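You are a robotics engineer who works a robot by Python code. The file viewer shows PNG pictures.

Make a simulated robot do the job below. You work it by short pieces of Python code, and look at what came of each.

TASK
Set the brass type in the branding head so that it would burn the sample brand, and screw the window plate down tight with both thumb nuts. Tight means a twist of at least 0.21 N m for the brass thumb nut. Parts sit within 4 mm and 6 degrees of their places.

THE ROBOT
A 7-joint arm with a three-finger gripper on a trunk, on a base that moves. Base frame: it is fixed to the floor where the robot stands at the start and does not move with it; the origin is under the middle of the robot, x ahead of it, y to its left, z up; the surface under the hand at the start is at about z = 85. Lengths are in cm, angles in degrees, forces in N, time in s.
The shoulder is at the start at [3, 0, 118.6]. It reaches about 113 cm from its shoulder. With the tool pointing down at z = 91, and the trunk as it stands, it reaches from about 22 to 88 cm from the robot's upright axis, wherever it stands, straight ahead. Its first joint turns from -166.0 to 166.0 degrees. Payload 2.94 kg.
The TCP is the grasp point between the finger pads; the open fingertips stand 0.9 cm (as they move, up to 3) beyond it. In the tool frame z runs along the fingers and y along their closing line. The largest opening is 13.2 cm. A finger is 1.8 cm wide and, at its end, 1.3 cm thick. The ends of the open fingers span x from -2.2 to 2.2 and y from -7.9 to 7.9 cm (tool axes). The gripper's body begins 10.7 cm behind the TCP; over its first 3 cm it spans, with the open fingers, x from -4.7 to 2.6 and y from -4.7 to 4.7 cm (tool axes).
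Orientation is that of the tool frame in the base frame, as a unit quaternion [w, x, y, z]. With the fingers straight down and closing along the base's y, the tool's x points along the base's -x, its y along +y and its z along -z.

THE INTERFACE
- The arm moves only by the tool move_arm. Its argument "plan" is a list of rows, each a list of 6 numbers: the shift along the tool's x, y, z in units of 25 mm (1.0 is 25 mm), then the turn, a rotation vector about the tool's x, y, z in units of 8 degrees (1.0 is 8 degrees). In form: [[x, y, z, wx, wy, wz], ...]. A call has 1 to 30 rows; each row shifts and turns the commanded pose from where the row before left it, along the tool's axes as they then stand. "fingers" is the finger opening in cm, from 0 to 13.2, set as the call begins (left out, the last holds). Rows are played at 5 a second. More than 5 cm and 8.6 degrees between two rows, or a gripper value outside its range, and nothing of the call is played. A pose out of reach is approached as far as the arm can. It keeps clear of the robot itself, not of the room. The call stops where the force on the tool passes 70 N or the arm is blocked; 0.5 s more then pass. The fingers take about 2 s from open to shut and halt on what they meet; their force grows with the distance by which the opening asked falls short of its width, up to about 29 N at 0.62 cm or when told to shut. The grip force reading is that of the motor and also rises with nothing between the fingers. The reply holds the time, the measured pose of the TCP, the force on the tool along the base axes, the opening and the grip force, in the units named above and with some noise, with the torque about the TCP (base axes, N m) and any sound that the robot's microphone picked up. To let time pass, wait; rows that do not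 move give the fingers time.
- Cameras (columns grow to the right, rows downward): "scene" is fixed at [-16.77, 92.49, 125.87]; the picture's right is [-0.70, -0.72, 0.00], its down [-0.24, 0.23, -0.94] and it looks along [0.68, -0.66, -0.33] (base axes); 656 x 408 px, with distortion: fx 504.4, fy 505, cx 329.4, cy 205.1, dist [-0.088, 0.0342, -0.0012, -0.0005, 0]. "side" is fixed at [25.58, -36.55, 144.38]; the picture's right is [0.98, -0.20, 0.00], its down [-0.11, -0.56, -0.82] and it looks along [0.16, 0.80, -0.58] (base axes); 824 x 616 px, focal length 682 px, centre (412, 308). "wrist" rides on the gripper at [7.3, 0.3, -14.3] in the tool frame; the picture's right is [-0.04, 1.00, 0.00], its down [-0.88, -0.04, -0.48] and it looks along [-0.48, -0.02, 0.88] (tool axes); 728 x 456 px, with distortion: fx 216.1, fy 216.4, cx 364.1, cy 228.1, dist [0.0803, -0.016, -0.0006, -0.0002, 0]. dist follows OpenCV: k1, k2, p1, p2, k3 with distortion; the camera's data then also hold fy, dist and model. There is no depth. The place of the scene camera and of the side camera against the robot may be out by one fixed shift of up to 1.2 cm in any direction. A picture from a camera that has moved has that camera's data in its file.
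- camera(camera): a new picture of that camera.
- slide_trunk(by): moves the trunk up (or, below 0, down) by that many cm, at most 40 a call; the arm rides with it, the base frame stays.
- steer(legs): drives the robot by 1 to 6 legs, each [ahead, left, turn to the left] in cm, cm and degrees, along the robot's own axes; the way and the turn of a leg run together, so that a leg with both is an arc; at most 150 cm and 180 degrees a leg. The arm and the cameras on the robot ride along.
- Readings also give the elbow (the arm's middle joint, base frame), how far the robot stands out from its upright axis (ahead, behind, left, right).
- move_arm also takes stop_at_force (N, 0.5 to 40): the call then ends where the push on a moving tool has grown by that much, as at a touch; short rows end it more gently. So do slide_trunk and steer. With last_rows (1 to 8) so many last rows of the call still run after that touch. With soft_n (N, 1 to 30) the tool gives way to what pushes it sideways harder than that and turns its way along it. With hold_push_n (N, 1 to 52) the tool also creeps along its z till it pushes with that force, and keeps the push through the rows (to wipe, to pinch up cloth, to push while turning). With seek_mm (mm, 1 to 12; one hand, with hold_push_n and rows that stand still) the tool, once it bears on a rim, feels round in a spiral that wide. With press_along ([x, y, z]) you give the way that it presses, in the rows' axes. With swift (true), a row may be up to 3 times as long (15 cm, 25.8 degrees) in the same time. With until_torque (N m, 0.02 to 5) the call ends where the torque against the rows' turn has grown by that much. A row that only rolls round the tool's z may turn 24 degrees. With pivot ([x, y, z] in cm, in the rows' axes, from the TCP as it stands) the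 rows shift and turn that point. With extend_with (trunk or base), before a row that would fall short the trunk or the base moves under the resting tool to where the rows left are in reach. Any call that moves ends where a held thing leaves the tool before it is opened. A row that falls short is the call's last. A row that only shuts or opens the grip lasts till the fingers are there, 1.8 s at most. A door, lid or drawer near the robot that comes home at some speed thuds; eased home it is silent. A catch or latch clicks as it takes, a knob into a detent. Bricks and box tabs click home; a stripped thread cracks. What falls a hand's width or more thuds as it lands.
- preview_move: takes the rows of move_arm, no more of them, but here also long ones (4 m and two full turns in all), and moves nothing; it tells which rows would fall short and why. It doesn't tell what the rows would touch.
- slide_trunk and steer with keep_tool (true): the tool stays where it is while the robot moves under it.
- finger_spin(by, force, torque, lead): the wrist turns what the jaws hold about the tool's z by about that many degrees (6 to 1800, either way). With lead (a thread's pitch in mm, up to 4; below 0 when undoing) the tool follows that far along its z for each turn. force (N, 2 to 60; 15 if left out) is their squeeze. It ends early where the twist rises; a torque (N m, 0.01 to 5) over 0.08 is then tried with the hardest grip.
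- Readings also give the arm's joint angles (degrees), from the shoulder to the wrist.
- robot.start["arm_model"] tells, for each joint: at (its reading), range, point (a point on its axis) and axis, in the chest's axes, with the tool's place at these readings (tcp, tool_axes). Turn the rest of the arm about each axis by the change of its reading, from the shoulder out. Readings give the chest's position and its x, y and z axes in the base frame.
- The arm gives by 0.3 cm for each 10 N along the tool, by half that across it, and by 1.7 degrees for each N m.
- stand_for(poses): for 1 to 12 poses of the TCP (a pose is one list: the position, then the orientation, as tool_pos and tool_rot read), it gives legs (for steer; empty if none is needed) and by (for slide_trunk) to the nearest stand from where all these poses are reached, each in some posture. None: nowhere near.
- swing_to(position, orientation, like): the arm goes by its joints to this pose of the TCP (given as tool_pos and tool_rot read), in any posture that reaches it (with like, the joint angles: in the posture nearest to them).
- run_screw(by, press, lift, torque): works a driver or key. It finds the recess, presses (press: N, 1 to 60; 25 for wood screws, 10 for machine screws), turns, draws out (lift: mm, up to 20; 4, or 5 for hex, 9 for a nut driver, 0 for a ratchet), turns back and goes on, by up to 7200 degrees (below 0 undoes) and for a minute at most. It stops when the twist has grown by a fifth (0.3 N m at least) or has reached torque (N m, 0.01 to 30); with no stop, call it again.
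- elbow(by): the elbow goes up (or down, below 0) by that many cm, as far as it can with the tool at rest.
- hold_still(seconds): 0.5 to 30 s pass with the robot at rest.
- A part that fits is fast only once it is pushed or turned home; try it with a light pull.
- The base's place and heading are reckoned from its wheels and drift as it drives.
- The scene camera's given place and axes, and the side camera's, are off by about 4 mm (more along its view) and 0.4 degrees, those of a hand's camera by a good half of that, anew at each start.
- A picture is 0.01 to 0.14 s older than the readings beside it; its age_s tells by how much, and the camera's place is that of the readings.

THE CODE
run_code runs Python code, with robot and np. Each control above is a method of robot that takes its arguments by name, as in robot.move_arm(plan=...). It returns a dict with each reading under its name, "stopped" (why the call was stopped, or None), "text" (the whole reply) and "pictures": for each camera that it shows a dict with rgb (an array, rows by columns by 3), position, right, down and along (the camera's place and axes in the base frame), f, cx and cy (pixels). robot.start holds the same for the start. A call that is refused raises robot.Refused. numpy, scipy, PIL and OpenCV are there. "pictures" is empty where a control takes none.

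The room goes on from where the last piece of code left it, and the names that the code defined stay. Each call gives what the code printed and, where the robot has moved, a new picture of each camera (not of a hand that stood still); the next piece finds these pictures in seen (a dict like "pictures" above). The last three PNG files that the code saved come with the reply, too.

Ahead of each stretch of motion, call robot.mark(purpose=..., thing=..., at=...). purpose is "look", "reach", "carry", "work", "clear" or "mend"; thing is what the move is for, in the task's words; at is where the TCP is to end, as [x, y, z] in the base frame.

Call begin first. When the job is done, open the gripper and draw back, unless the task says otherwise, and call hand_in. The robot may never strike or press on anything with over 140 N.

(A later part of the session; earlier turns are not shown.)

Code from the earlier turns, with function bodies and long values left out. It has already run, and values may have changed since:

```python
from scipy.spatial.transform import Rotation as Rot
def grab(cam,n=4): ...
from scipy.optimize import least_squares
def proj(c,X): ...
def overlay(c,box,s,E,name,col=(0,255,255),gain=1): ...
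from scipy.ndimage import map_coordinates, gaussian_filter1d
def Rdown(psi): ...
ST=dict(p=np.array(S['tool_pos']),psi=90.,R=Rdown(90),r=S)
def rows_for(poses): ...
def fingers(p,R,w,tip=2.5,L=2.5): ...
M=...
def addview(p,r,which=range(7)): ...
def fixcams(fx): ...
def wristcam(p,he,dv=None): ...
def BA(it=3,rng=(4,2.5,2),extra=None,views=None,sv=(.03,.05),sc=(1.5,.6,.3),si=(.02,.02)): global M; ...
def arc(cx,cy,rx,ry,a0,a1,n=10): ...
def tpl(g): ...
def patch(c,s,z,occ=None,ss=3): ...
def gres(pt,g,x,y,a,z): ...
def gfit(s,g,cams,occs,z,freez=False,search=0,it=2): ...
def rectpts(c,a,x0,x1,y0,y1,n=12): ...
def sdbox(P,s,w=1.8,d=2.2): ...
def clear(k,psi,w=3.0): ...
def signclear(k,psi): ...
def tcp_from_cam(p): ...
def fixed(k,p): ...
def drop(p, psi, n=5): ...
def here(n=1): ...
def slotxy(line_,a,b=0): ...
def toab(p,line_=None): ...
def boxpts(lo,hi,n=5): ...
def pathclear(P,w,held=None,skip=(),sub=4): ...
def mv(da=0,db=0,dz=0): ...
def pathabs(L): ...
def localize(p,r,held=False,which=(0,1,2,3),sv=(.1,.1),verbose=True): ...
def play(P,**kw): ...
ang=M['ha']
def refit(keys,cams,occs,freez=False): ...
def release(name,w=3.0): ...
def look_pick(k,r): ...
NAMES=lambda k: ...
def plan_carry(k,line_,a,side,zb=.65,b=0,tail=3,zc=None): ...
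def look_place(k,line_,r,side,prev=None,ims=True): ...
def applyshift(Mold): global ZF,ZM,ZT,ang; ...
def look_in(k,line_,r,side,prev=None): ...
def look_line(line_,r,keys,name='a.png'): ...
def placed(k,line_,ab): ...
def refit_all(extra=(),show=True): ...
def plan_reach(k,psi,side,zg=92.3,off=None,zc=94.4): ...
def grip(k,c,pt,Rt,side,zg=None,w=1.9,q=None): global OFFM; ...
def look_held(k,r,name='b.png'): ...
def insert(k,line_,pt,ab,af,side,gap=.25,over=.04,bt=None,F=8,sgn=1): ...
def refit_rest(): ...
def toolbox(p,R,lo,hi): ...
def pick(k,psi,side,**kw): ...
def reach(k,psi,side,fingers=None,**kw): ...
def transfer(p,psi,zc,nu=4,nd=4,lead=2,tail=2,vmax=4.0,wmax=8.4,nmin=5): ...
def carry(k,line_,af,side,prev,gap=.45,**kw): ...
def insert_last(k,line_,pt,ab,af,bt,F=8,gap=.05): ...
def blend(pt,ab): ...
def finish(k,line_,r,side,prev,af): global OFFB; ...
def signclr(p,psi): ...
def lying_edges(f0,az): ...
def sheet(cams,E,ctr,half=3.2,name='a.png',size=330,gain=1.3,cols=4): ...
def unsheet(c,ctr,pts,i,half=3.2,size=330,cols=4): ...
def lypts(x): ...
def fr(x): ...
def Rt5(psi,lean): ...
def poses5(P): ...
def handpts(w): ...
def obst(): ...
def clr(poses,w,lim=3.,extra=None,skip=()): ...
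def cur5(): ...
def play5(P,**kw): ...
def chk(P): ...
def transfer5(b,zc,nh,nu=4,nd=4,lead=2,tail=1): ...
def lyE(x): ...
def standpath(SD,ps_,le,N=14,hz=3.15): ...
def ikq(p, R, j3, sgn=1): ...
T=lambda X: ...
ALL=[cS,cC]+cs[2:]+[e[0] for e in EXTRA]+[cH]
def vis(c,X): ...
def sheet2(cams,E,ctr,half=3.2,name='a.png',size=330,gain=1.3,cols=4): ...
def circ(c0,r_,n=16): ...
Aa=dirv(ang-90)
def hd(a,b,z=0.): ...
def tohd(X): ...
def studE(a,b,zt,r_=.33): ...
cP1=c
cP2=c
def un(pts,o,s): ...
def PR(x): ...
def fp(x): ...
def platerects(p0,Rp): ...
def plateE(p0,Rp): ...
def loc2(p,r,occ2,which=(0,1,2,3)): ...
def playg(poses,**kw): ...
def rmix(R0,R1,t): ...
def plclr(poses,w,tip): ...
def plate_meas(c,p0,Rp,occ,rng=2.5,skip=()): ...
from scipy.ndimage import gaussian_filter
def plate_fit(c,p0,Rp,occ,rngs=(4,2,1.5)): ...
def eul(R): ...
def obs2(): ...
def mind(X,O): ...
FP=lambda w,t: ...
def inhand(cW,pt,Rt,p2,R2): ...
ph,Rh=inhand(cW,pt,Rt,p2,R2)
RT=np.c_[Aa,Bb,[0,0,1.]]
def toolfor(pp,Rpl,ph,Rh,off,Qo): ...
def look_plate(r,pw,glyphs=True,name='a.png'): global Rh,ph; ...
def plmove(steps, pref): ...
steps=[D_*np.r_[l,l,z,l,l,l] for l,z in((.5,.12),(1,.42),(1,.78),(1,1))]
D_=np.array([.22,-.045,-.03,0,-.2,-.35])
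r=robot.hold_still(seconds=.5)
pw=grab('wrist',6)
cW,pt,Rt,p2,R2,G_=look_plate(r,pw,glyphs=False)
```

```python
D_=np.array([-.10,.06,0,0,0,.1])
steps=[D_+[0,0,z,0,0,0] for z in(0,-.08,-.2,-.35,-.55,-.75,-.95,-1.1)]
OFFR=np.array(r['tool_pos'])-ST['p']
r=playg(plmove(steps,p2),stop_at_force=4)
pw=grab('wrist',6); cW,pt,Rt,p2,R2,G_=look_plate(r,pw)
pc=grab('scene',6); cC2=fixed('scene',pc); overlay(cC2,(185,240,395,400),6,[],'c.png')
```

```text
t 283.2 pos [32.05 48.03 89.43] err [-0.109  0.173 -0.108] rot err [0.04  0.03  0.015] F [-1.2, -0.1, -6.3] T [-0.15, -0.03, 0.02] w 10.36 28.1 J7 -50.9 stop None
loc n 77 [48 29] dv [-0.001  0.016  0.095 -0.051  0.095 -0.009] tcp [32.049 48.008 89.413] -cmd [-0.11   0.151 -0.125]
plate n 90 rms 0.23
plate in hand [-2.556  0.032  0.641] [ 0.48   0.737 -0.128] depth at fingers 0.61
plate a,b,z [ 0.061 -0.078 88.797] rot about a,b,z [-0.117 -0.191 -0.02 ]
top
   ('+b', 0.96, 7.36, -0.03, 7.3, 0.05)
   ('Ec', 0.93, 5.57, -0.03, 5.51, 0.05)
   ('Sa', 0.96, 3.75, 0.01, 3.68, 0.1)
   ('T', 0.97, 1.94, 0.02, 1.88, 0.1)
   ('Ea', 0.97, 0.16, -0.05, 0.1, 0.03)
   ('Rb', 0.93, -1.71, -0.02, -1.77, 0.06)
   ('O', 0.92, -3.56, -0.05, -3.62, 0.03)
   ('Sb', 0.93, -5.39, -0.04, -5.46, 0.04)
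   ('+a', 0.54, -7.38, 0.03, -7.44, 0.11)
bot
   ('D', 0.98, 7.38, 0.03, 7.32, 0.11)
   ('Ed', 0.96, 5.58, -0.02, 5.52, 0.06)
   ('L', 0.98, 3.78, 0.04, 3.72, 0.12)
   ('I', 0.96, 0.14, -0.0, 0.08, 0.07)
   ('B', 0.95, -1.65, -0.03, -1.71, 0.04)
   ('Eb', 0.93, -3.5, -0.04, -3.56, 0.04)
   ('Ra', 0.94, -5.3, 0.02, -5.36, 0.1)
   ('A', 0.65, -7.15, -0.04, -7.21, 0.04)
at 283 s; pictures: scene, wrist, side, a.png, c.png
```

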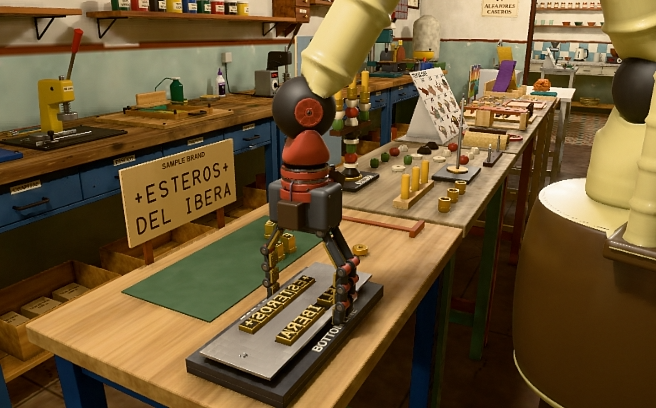

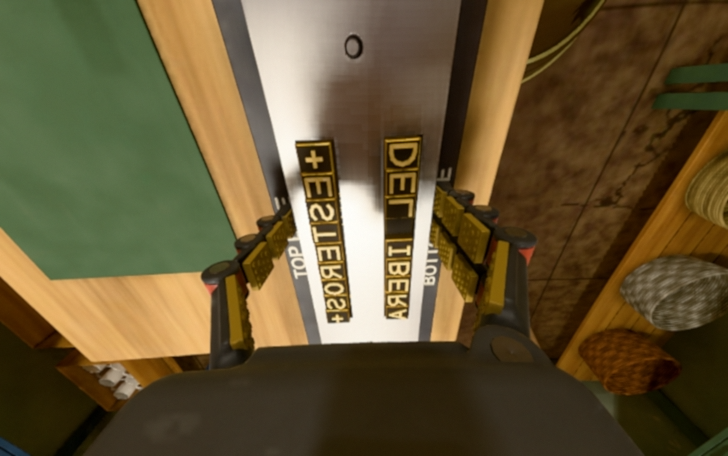

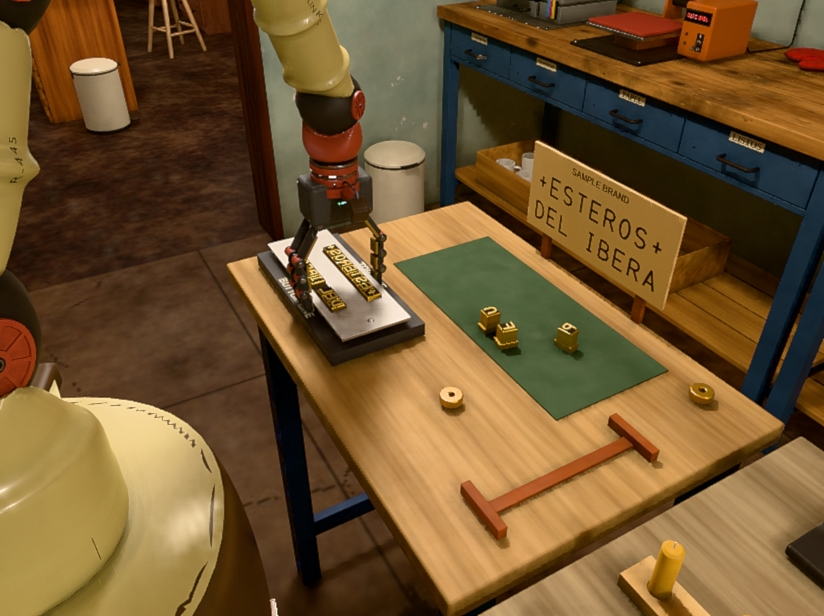

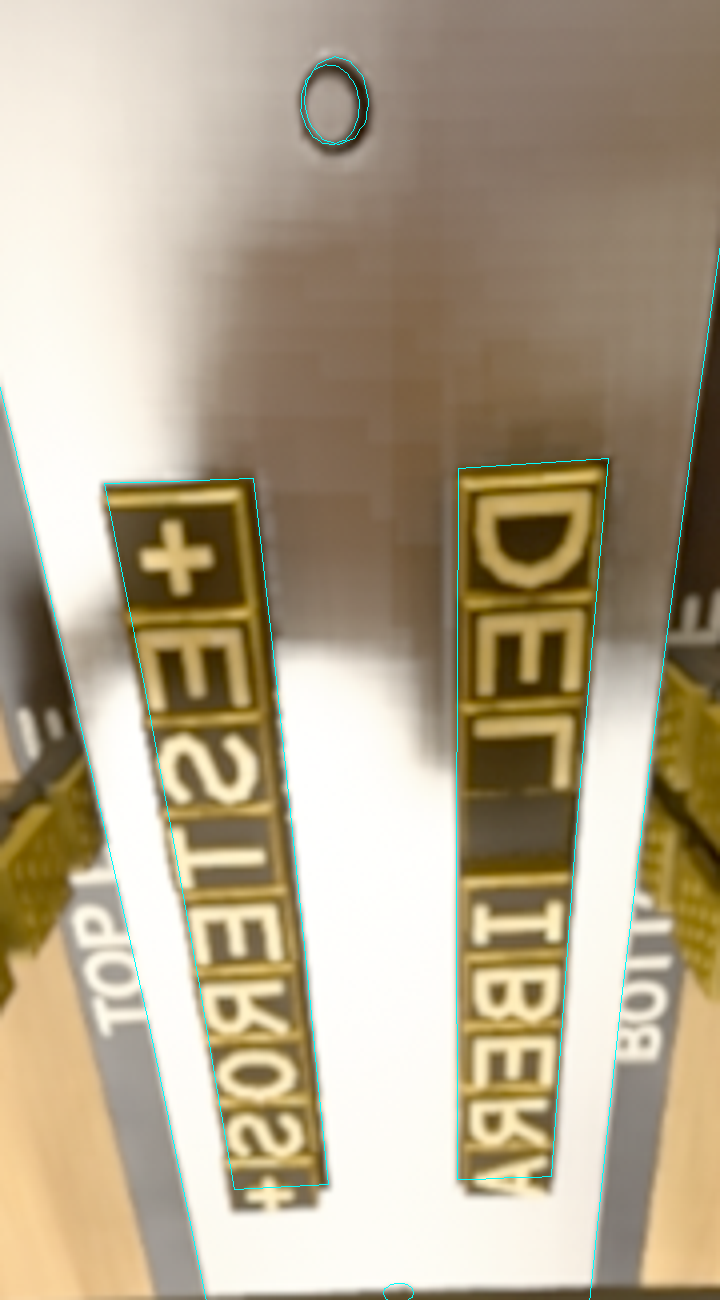

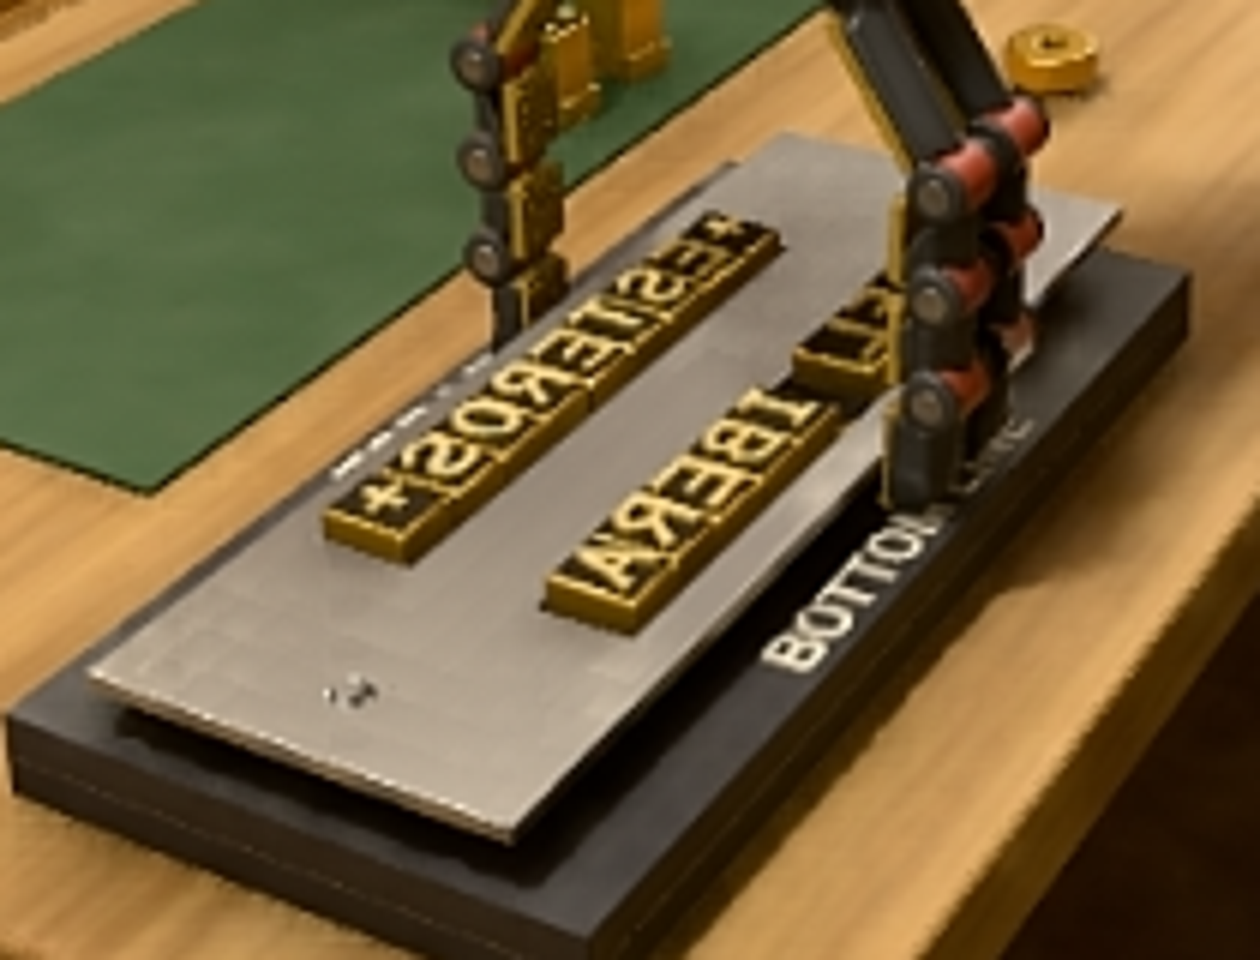

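```python
steps=[np.array([-.02,.04,z,0,0,0]) for z in(-.1,-.22,-.33,-.42)]
OFFR=np.array(r['tool_pos'])-ST['p']
r=playg(plmove(steps,p2),stop_at_force=3)
robot.mark(purpose='clear',thing='window plate',at=[float(x) for x in ST['p']+[0,0,5]])
r=playg([(ST['p'],ST['R'])],fingers=11.3); print(r['text'])
pw=grab('wrist',6); ph=ph+[0,0,.7]; cW,pt,Rt,p2,R2,G_=look_plate(r,pw,glyphs=False)
pc=grab('scene',6); cC2=fixed('scene',pc); overlay(cC2,(185,240,395,400),6,[],'c.png')
ps=grab('side',6); cS2=fixed('side',ps); overlay(cS2,(250,205,430,365),6.5,[],'b.png')
```

```text
t on row -1.45
t 284.3 pos [32.15 47.94 89.37] err [-0.041  0.052 -0.108] rot err [ 0.065 -0.13   0.014] F [-0.1, -0.2, -5.0] T [-0.15, -0.1, 0.0] w 10.36 28.3 J7 -50.8 stop stopped in row 3: the force on the tool changed by as much as was asked; the commanded pose now lies on the row's line, as far along as the tool got
t 285.1 pos [32.13 47.93 89.37] err [-0.061  0.042 -0.108] rot err [-0.002 -0.223  0.174] F [0.1, 0.1, -0.5] T [-0.04, 0.03, -0.02] w 11.35 0.1 J7 -50.7 stop None
time_s: 285.1
tool_pos: [32.13, 47.93, 89.37]
tool_rot: [0.0, 0.809, -0.588, -0.006]
contact_force: [0.1, 0.1, -0.5]
mean force: [-0.4, -0.26, -2.27]
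ft_torque: [-0.04, 0.03, -0.02]
gripper_width: 11.35
gripper_force: 0.1
joint angles: [-58.4, 27.0, 24.2, 96.9, 1.4, 31.6, -50.7]
elbow: [18.73, 26.07, 149.62]
joints allow a turn about the tool's z of: [220.0, -120.0]
trunk travel left (down, up): [-25.2, 28.8]
robot x, y, heading: [0.19, -0.38, -0.1]
stands out: [39.9, 27.0, 54.5, 27.0]
chest position: [0.33, 0.64, 118.62]
chest axes: [[1.0, 0.0, -0.0029], [0.0, 1.0, -0.0048], [0.0029, 0.0048, 1.0]]
loc n 75 [46 29] dv [ 0.081  0.08  -0.042 -0.086  0.111  0.058] tcp [32.131 48.06  89.407] -cmd [-0.06   0.172 -0.071]
plate n 94 rms 0.21
plate in hand [-2.525  0.041  1.718] [1.444 0.22  0.092] depth at fingers 1.71
plate a,b,z [ 0.058 -0.001 87.715] rot about a,b,z [ 0.909  0.33  -0.29 ]
at 285 s; pictures: scene, wrist, side, a.png, c.png, b.png
```

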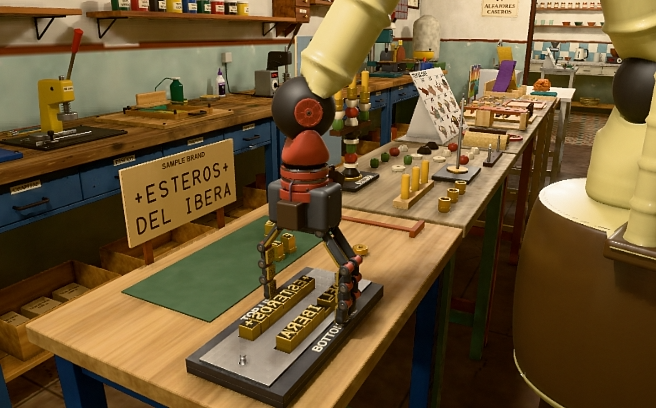

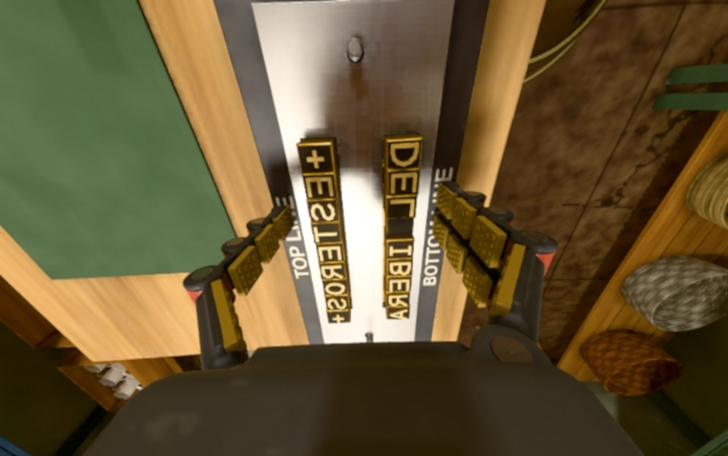

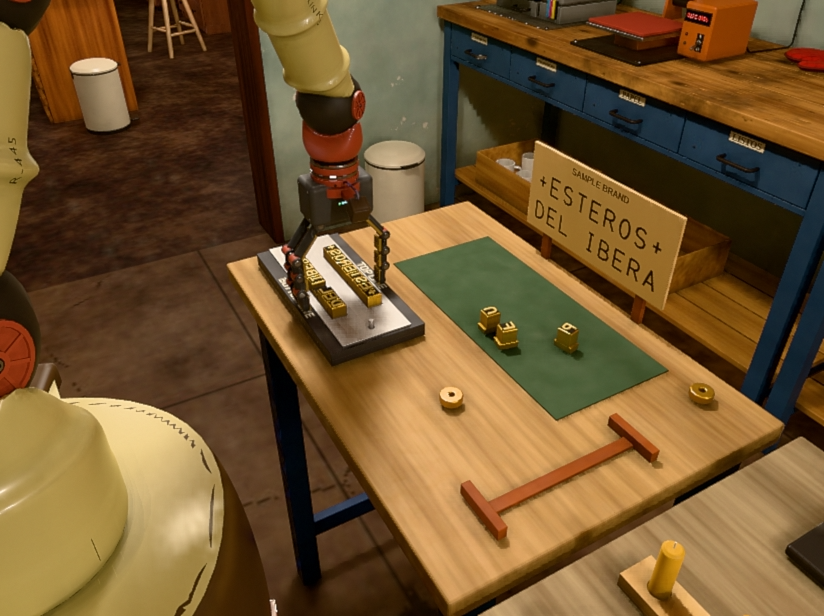

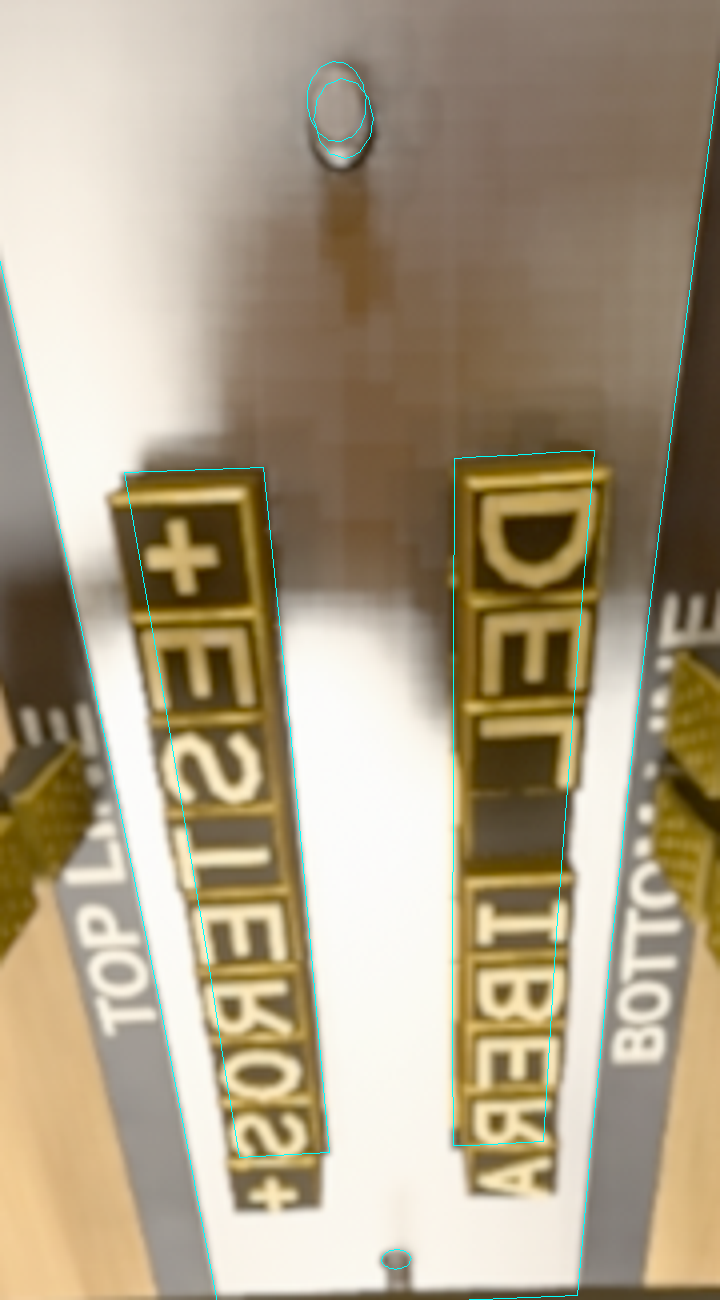

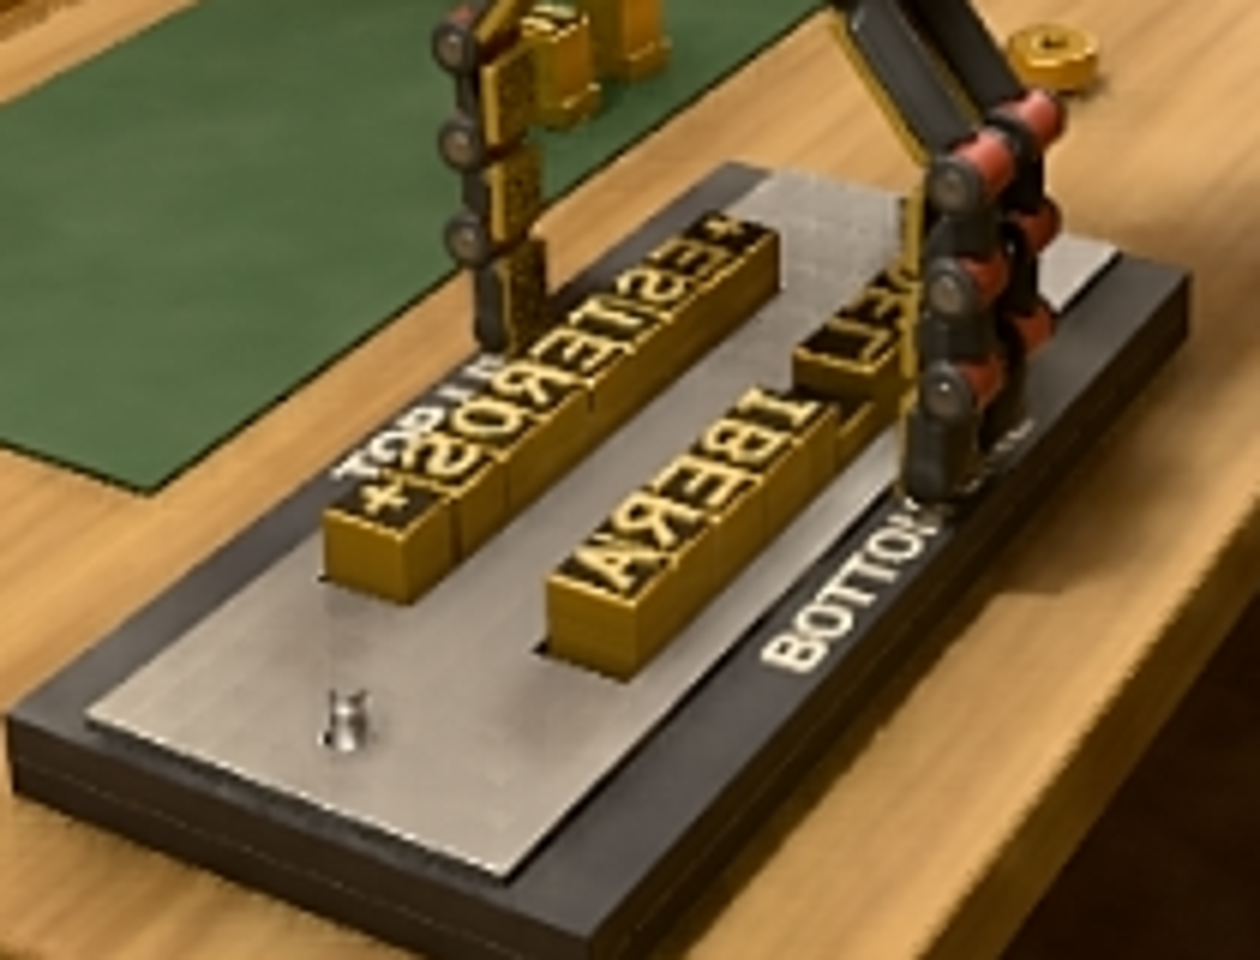

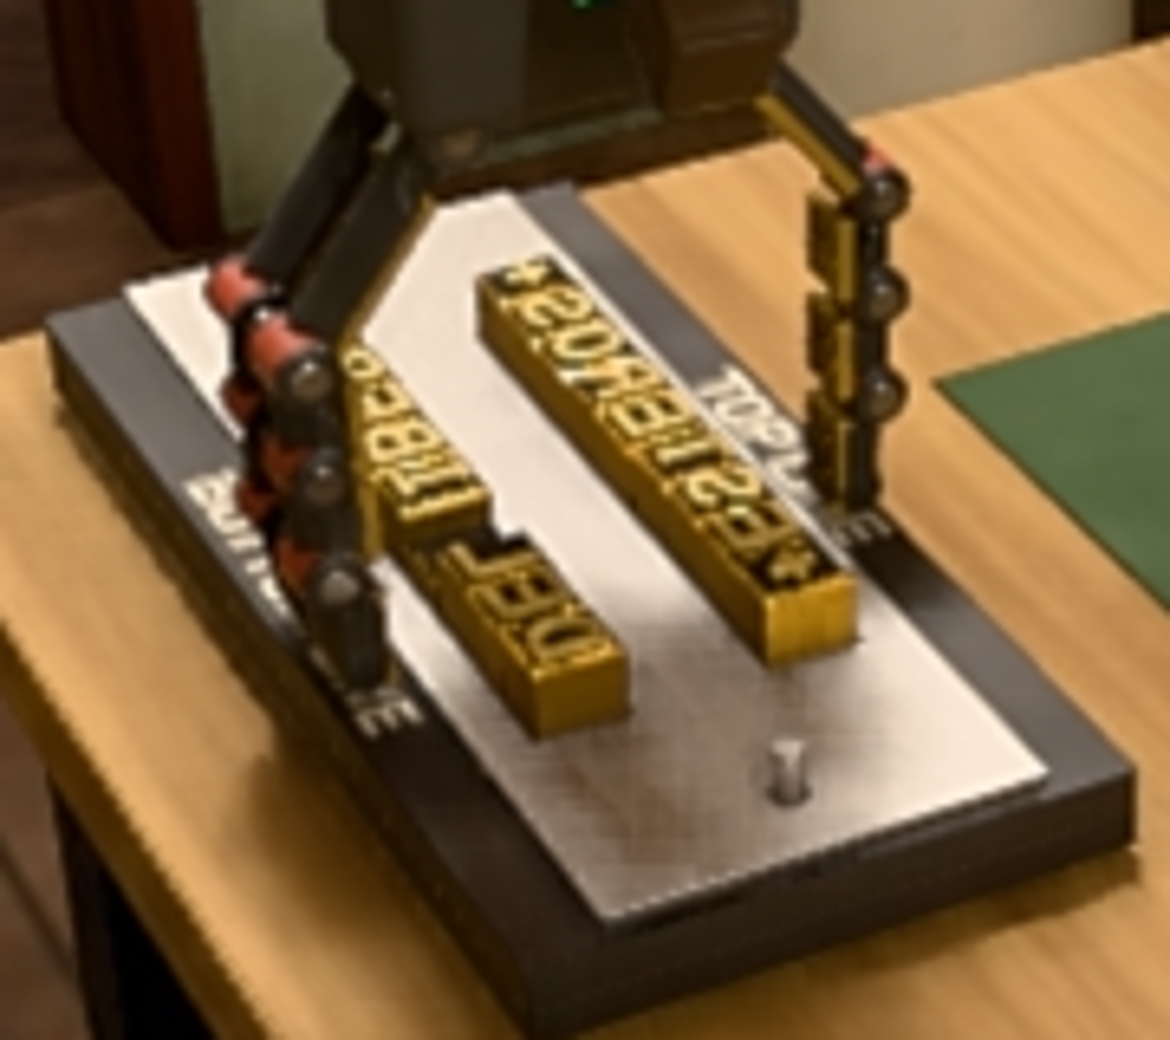

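```python
ZP=87.73
N1=np.r_[43,24.3,86.6]; N2=np.r_[74.1,18.9,86.6]
V1=[cS2,cC2,cP1,cP2,ALL[3],ALL[17],ALL[19],ALL[2]]; V2=[cS2,cC2,ALL[3],ALL[4],ALL[19],ALL[20],ALL[21],ALL[13]]
def nutE(N,R_=1.45,h=1.15): return circ(N,R_,24)+circ(N,.4)+circ(N-[0,0,h],R_,24)
sheet2(V1,nutE(N1),N1-[0,0,.5],half=2.3,name='a.png',gain=1.1); sheet2(V2,nutE(N2),N2-[0,0,.5],half=2.3,name='b.png',gain=1.1)
sheet2([cP1,cP2,cS2,cC2],[],N1-[0,0,.5],half=2.2,name='c.png',gain=1.0,size=560,cols=2)
```

```text
at 285 s; pictures: a.png, b.png, c.png
```

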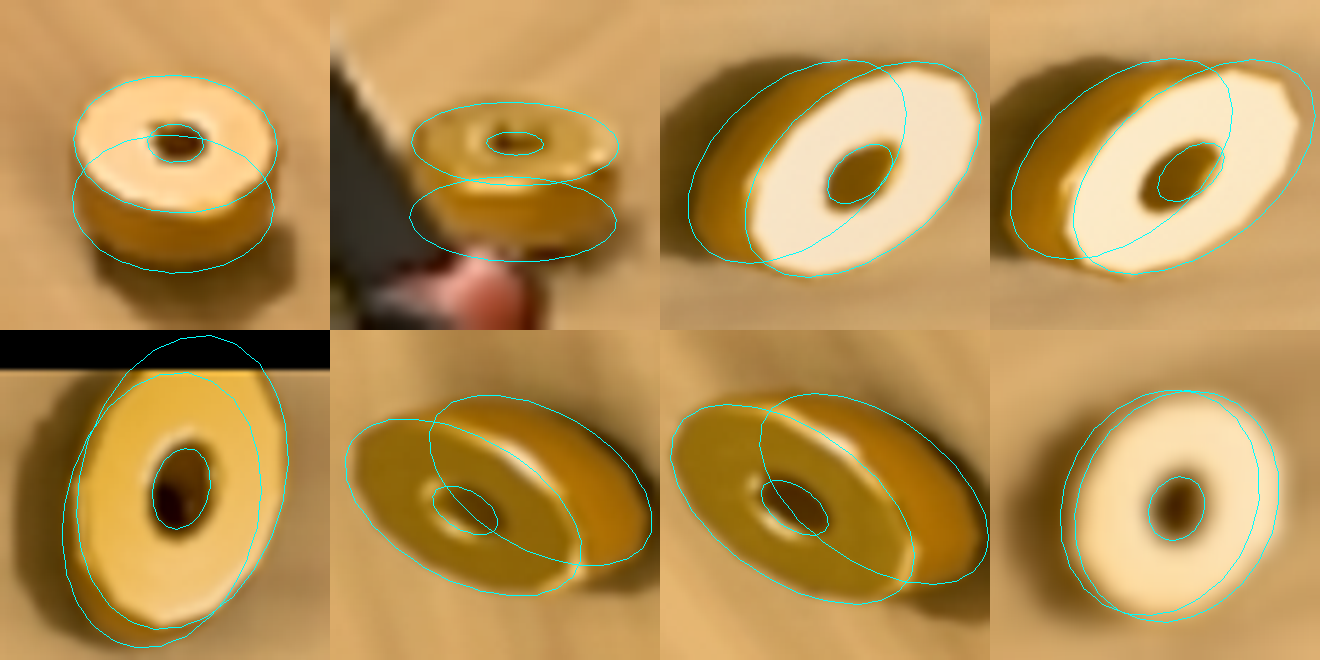

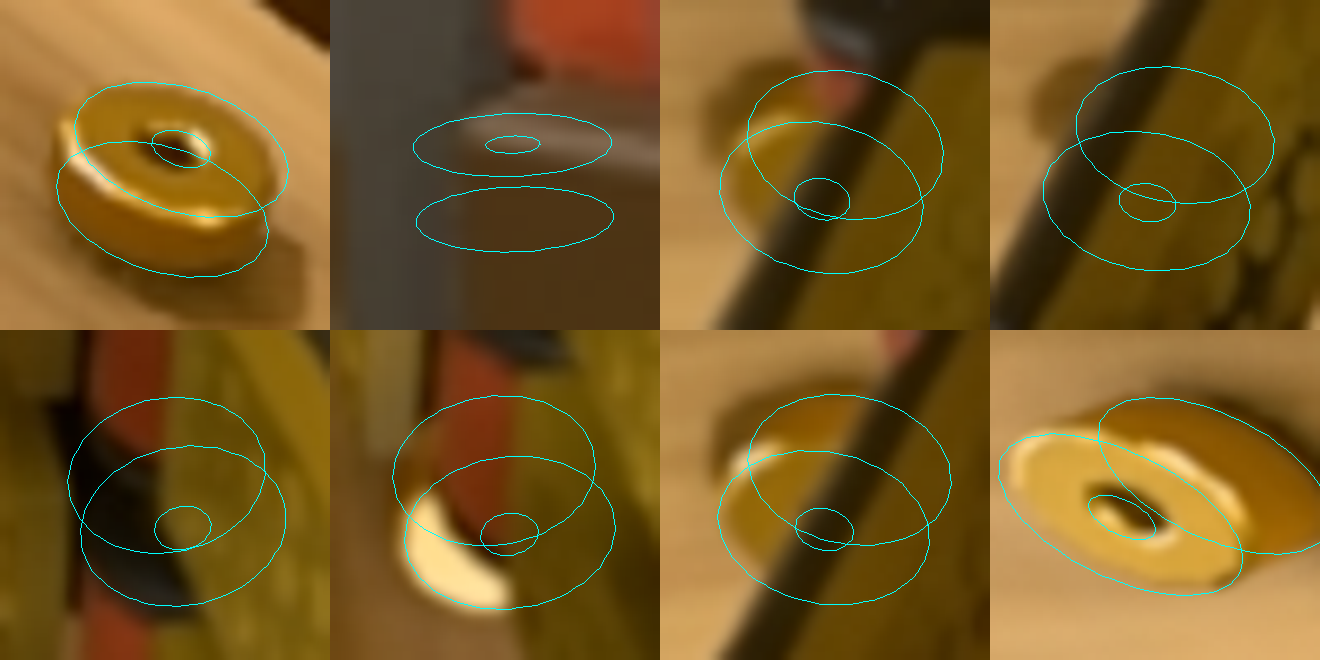

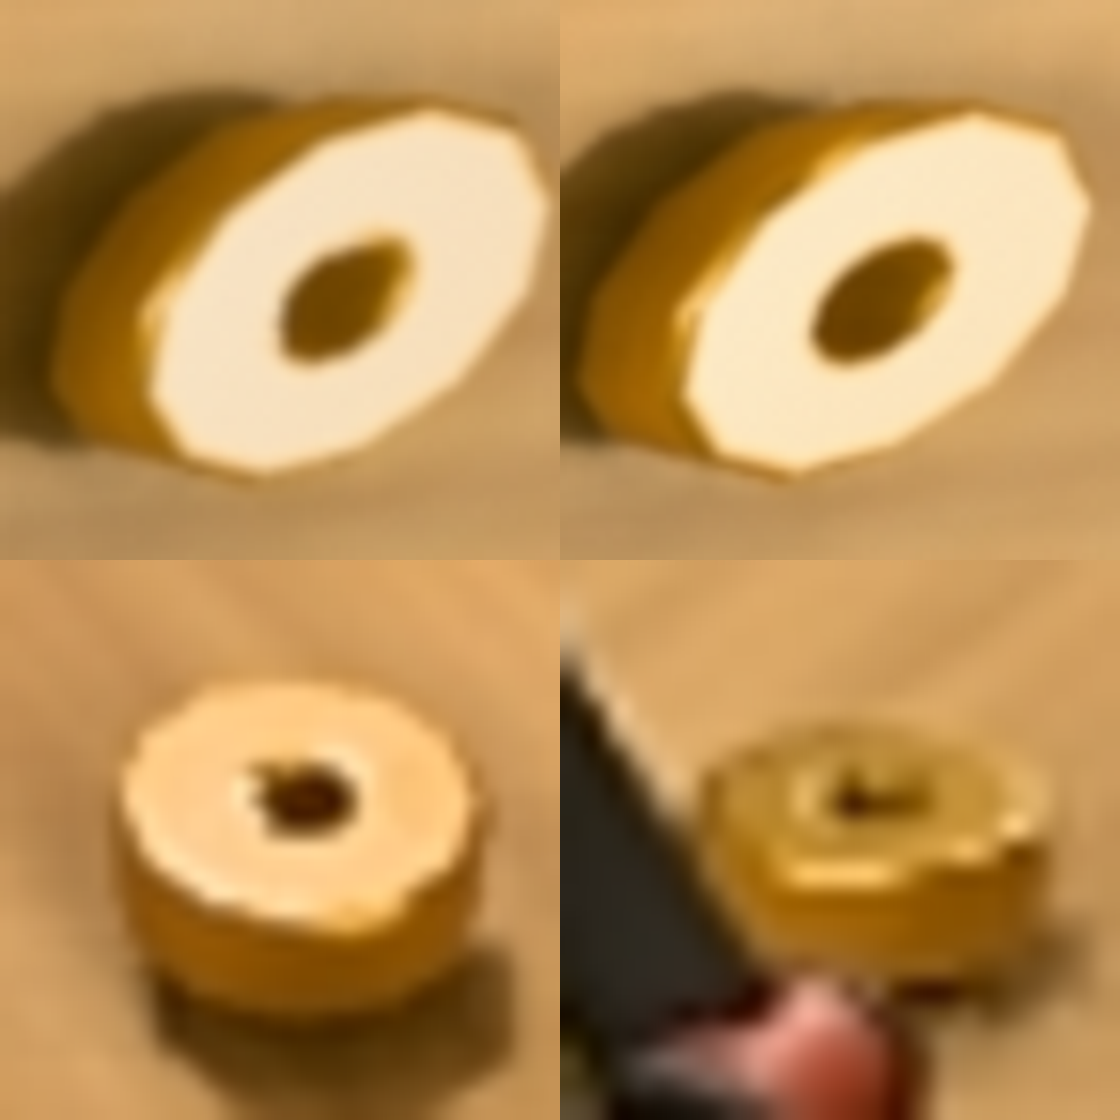

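```python
M0=dict(M); M.update(px=M['hx']+.03*Aa[0],py=M['hy']+.03*Aa[1],pz=ZP,pa=ang)
def pathg(P):
    # like play(), but first eases out whatever small tilt the tool has
    dR=ST['R']@Rdown(ST['psi']).T; n=len(P)
    return [(q[:3],rmix(dR,np.eye(3),min(1,(i+1)/4))@Rdown(q[3])) for i,q in enumerate(P)]
OFFN=np.array([-.08,.1,-.08]); psn=252.
tg=np.r_[N1[:2]-(Rdown(psn)@[.1,0,0])[:2],90.3]-OFFN
P=transfer(tg,psn,94.6,nu=4,nd=5,lead=2,tail=1)
P[:4,2]=ST['p'][2]+np.array([.3,.7,.94,1])*(94.6-ST['p'][2])
print(np.round(P,1).tolist()); poses=pathg(P); t=robot.preview_move(plan=rows_for(poses))['text']; print(t); assert t.startswith('every row')
robot.mark(purpose='reach',thing='brass thumb nut (near one)',at=[float(N1[0]),float(N1[1]),88.4])
r=playg(poses,fingers=3.9); ST['psi']=psn
pw=grab('wrist',4); c,pt,Rt,occ=loc2(pw,r,[],which=(0,1))
print(Rt.T@(N1-pt))
overlay(c,(300,150,430,270),8,nutE(N1)+fingers(pt,Rt,r['gripper_width'],2.83),'a.png',gain=1.2)
```

```text
[[32.2, 47.9, 91.0, 197.8], [32.2, 47.9, 93.1, 197.8], [32.5, 47.1, 94.3, 199.6], [33.9, 44.2, 94.6, 206.2], [35.4, 41.0, 94.6, 213.7], [36.8, 37.7, 94.6, 221.2], [38.3, 34.4, 94.6, 228.6], [39.8, 31.2, 94.3, 236.1], [41.3, 27.9, 93.1, 243.6], [42.6, 25.0, 91.8, 250.2], [43.0, 24.2, 90.7, 252.0], [43.0, 24.2, 90.4, 252.0]]
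every row is in reach
t 288.0 pos [43.15 24.28 90.28] err [ 0.165  0.049 -0.1  ] rot err [-0.018 -0.113  0.281] F [0.1, 0.3, -0.2] T [-0.01, 0.03, -0.03] w 3.83 0.0 J7 -130.9 stop None
loc n 106 [70 36] dv [-0.103  0.015  0.02  -0.034  0.04  -0.029] tcp [42.961 24.272 90.315] -cmd [-0.024  0.041 -0.065]
[ 0.021 -0.037  3.715]
at 288 s; pictures: scene, wrist, side, a.png
```

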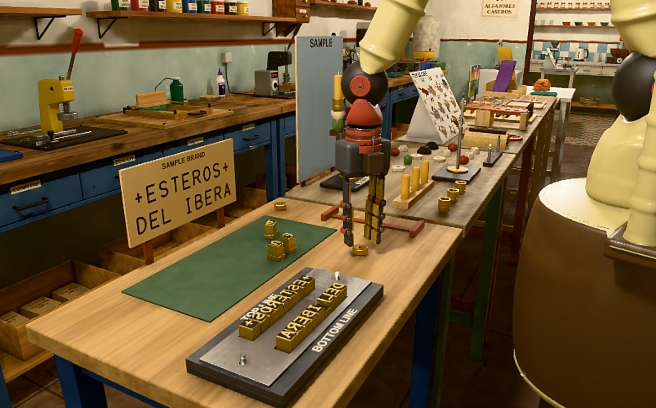

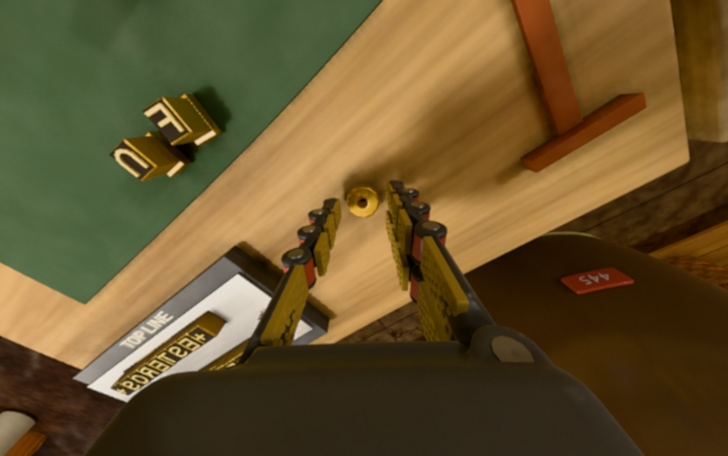

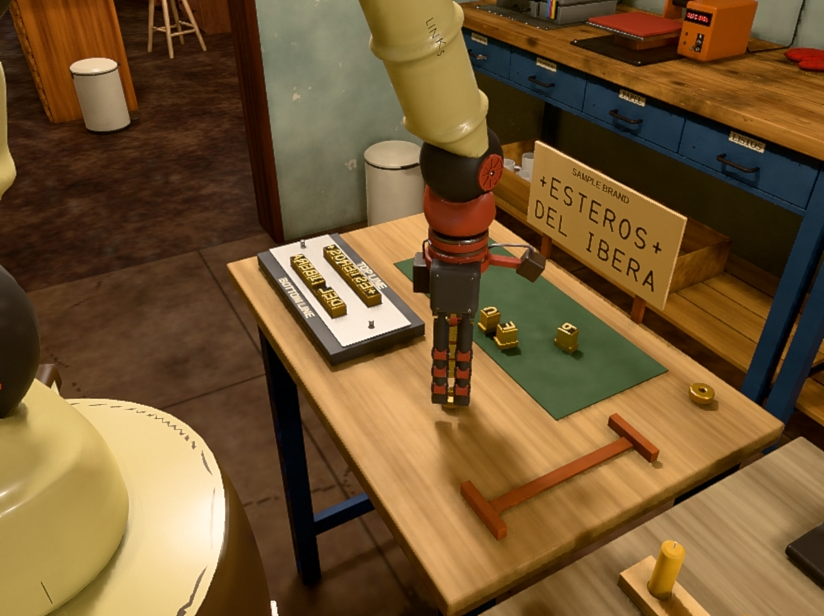

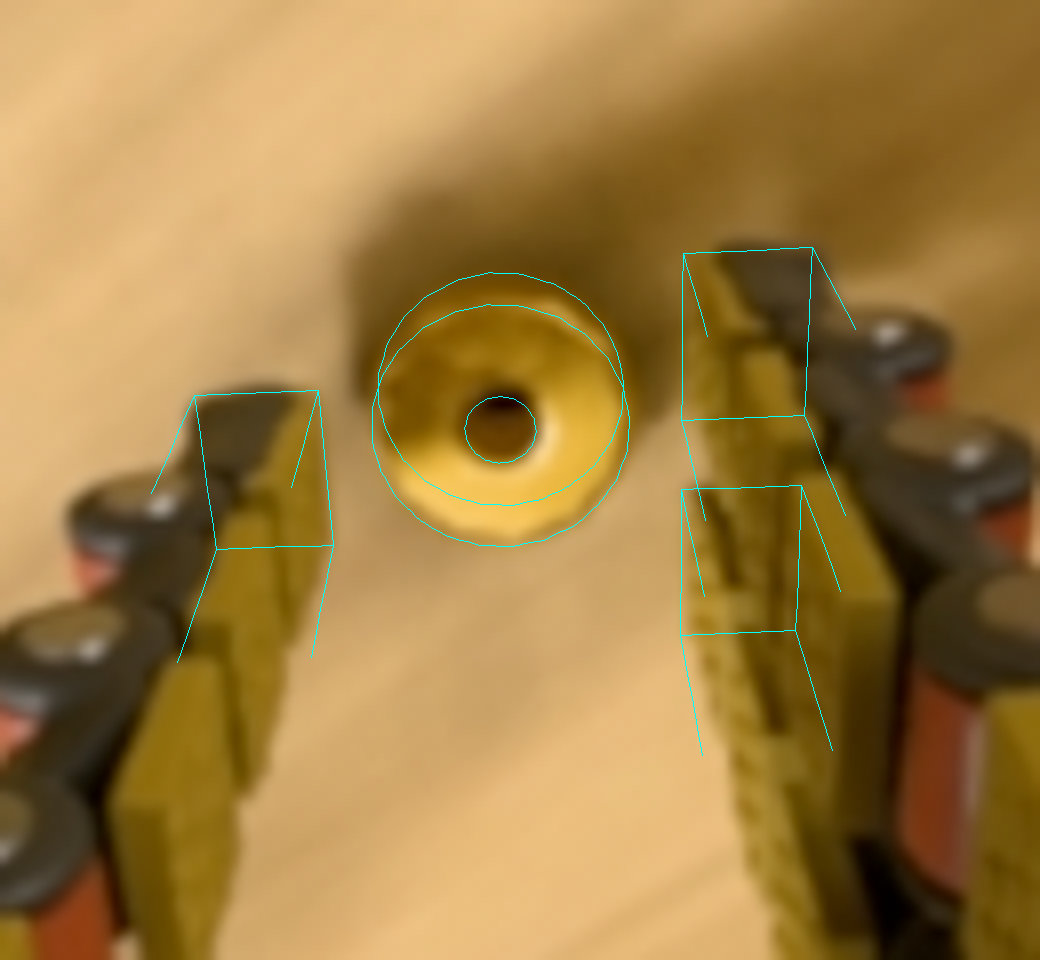

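```python
from scipy.ndimage import map_coordinates
def nutfit(c,N,R_=1.45):
    # fit the top rim's far half and the bore by radial edges
    N=np.array(N,float); L=gaussian_filter(c['rgb'][...,:2].astype(float).mean(2),.5)
    for it in range(3):
        th=np.linspace(0,2*np.pi,32,endpoint=False); rs=np.linspace(.2,.75,45); out=[]
        for t in th:
            X=N+rs[:,None]*[np.cos(t),np.sin(t),0]; pr=map_coordinates(L,proj(c,X)[:,::-1].T,order=3); g=np.gradient(gaussian_filter1d(pr,2)); j=np.argmax(g[3:-3])+3; out.append((*X[j,:2],g[j]))
        out=np.array(out); o=least_squares(lambda v:(np.linalg.norm(out[:,:2]-v[:2],axis=1)-v[2]),[N[0],N[1],.42],loss='soft_l1',f_scale=.03); N[:2]=o.x[:2]
    print('bore r',round(o.x[2],2),'rms',round(float(o.fun.std()),3)); return N
N1=nutfit(c,N1); print(N1,Rt.T@(N1-pt))
def gripnut(N,pt,Rt,zg=88.42,w=2.35):
    d=Rt.T@(N-pt); d=Rt@np.r_[d[0]-.07,d[1],0]; a=np.r_[ST['p'],ST['psi']]; P=np.tile(a,(4,1)); P[:,:2]+=np.array([.8,1,1,1])[:,None]*d[:2]; P[:,2]+=np.array([.14,.48,.86,1])*(zg-pt[2]-.04)
    play(P); r=play(here(),fingers=w); return r
r=gripnut(N1,pt,Rt)
pw=grab('wrist',4); c,pt,Rt,occ=loc2(pw,r,[],which=(0,1)); Nn=nutfit(c,N1); NH=Rt.T@(Nn-pt); print('nut in hand',NH)
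overlay(c,(320,165,410,250),10,circ(Nn,1.45,24)+circ(Nn,.42),'a.png',gain=1.3)
```

```text
bore r 0.46 rms 0.023
[43.036 24.297 86.6  ] [ 0.056 -0.045  3.715]
t 289.2 pos [42.96 24.43 88.33] err [-0.025  0.152 -0.115] rot err [-0.131 -0.095  0.168] F [0.6, -1.0, -0.4] T [0.0, -0.02, -0.03] w 3.83 0.1 J7 -130.4 stop None
t 290.6 pos [42.89 24.57 88.37] err [-0.095  0.292 -0.075] rot err [-0.113  0.018  0.168] F [-0.3, 0.1, 0.4] T [-0.02, -0.01, 0.01] w 2.91 22.8 J7 -130.3 stop None
loc n 114 [65 49] dv [ 0.022  0.059 -0.109 -0.104  0.01  -0.039] tcp [42.905 24.493 88.346] -cmd [-0.081  0.215 -0.1  ]
bore r 0.44 rms 0.034
nut in hand [0.194 0.067 1.746]
at 291 s; pictures: scene, wrist, side, a.png
```

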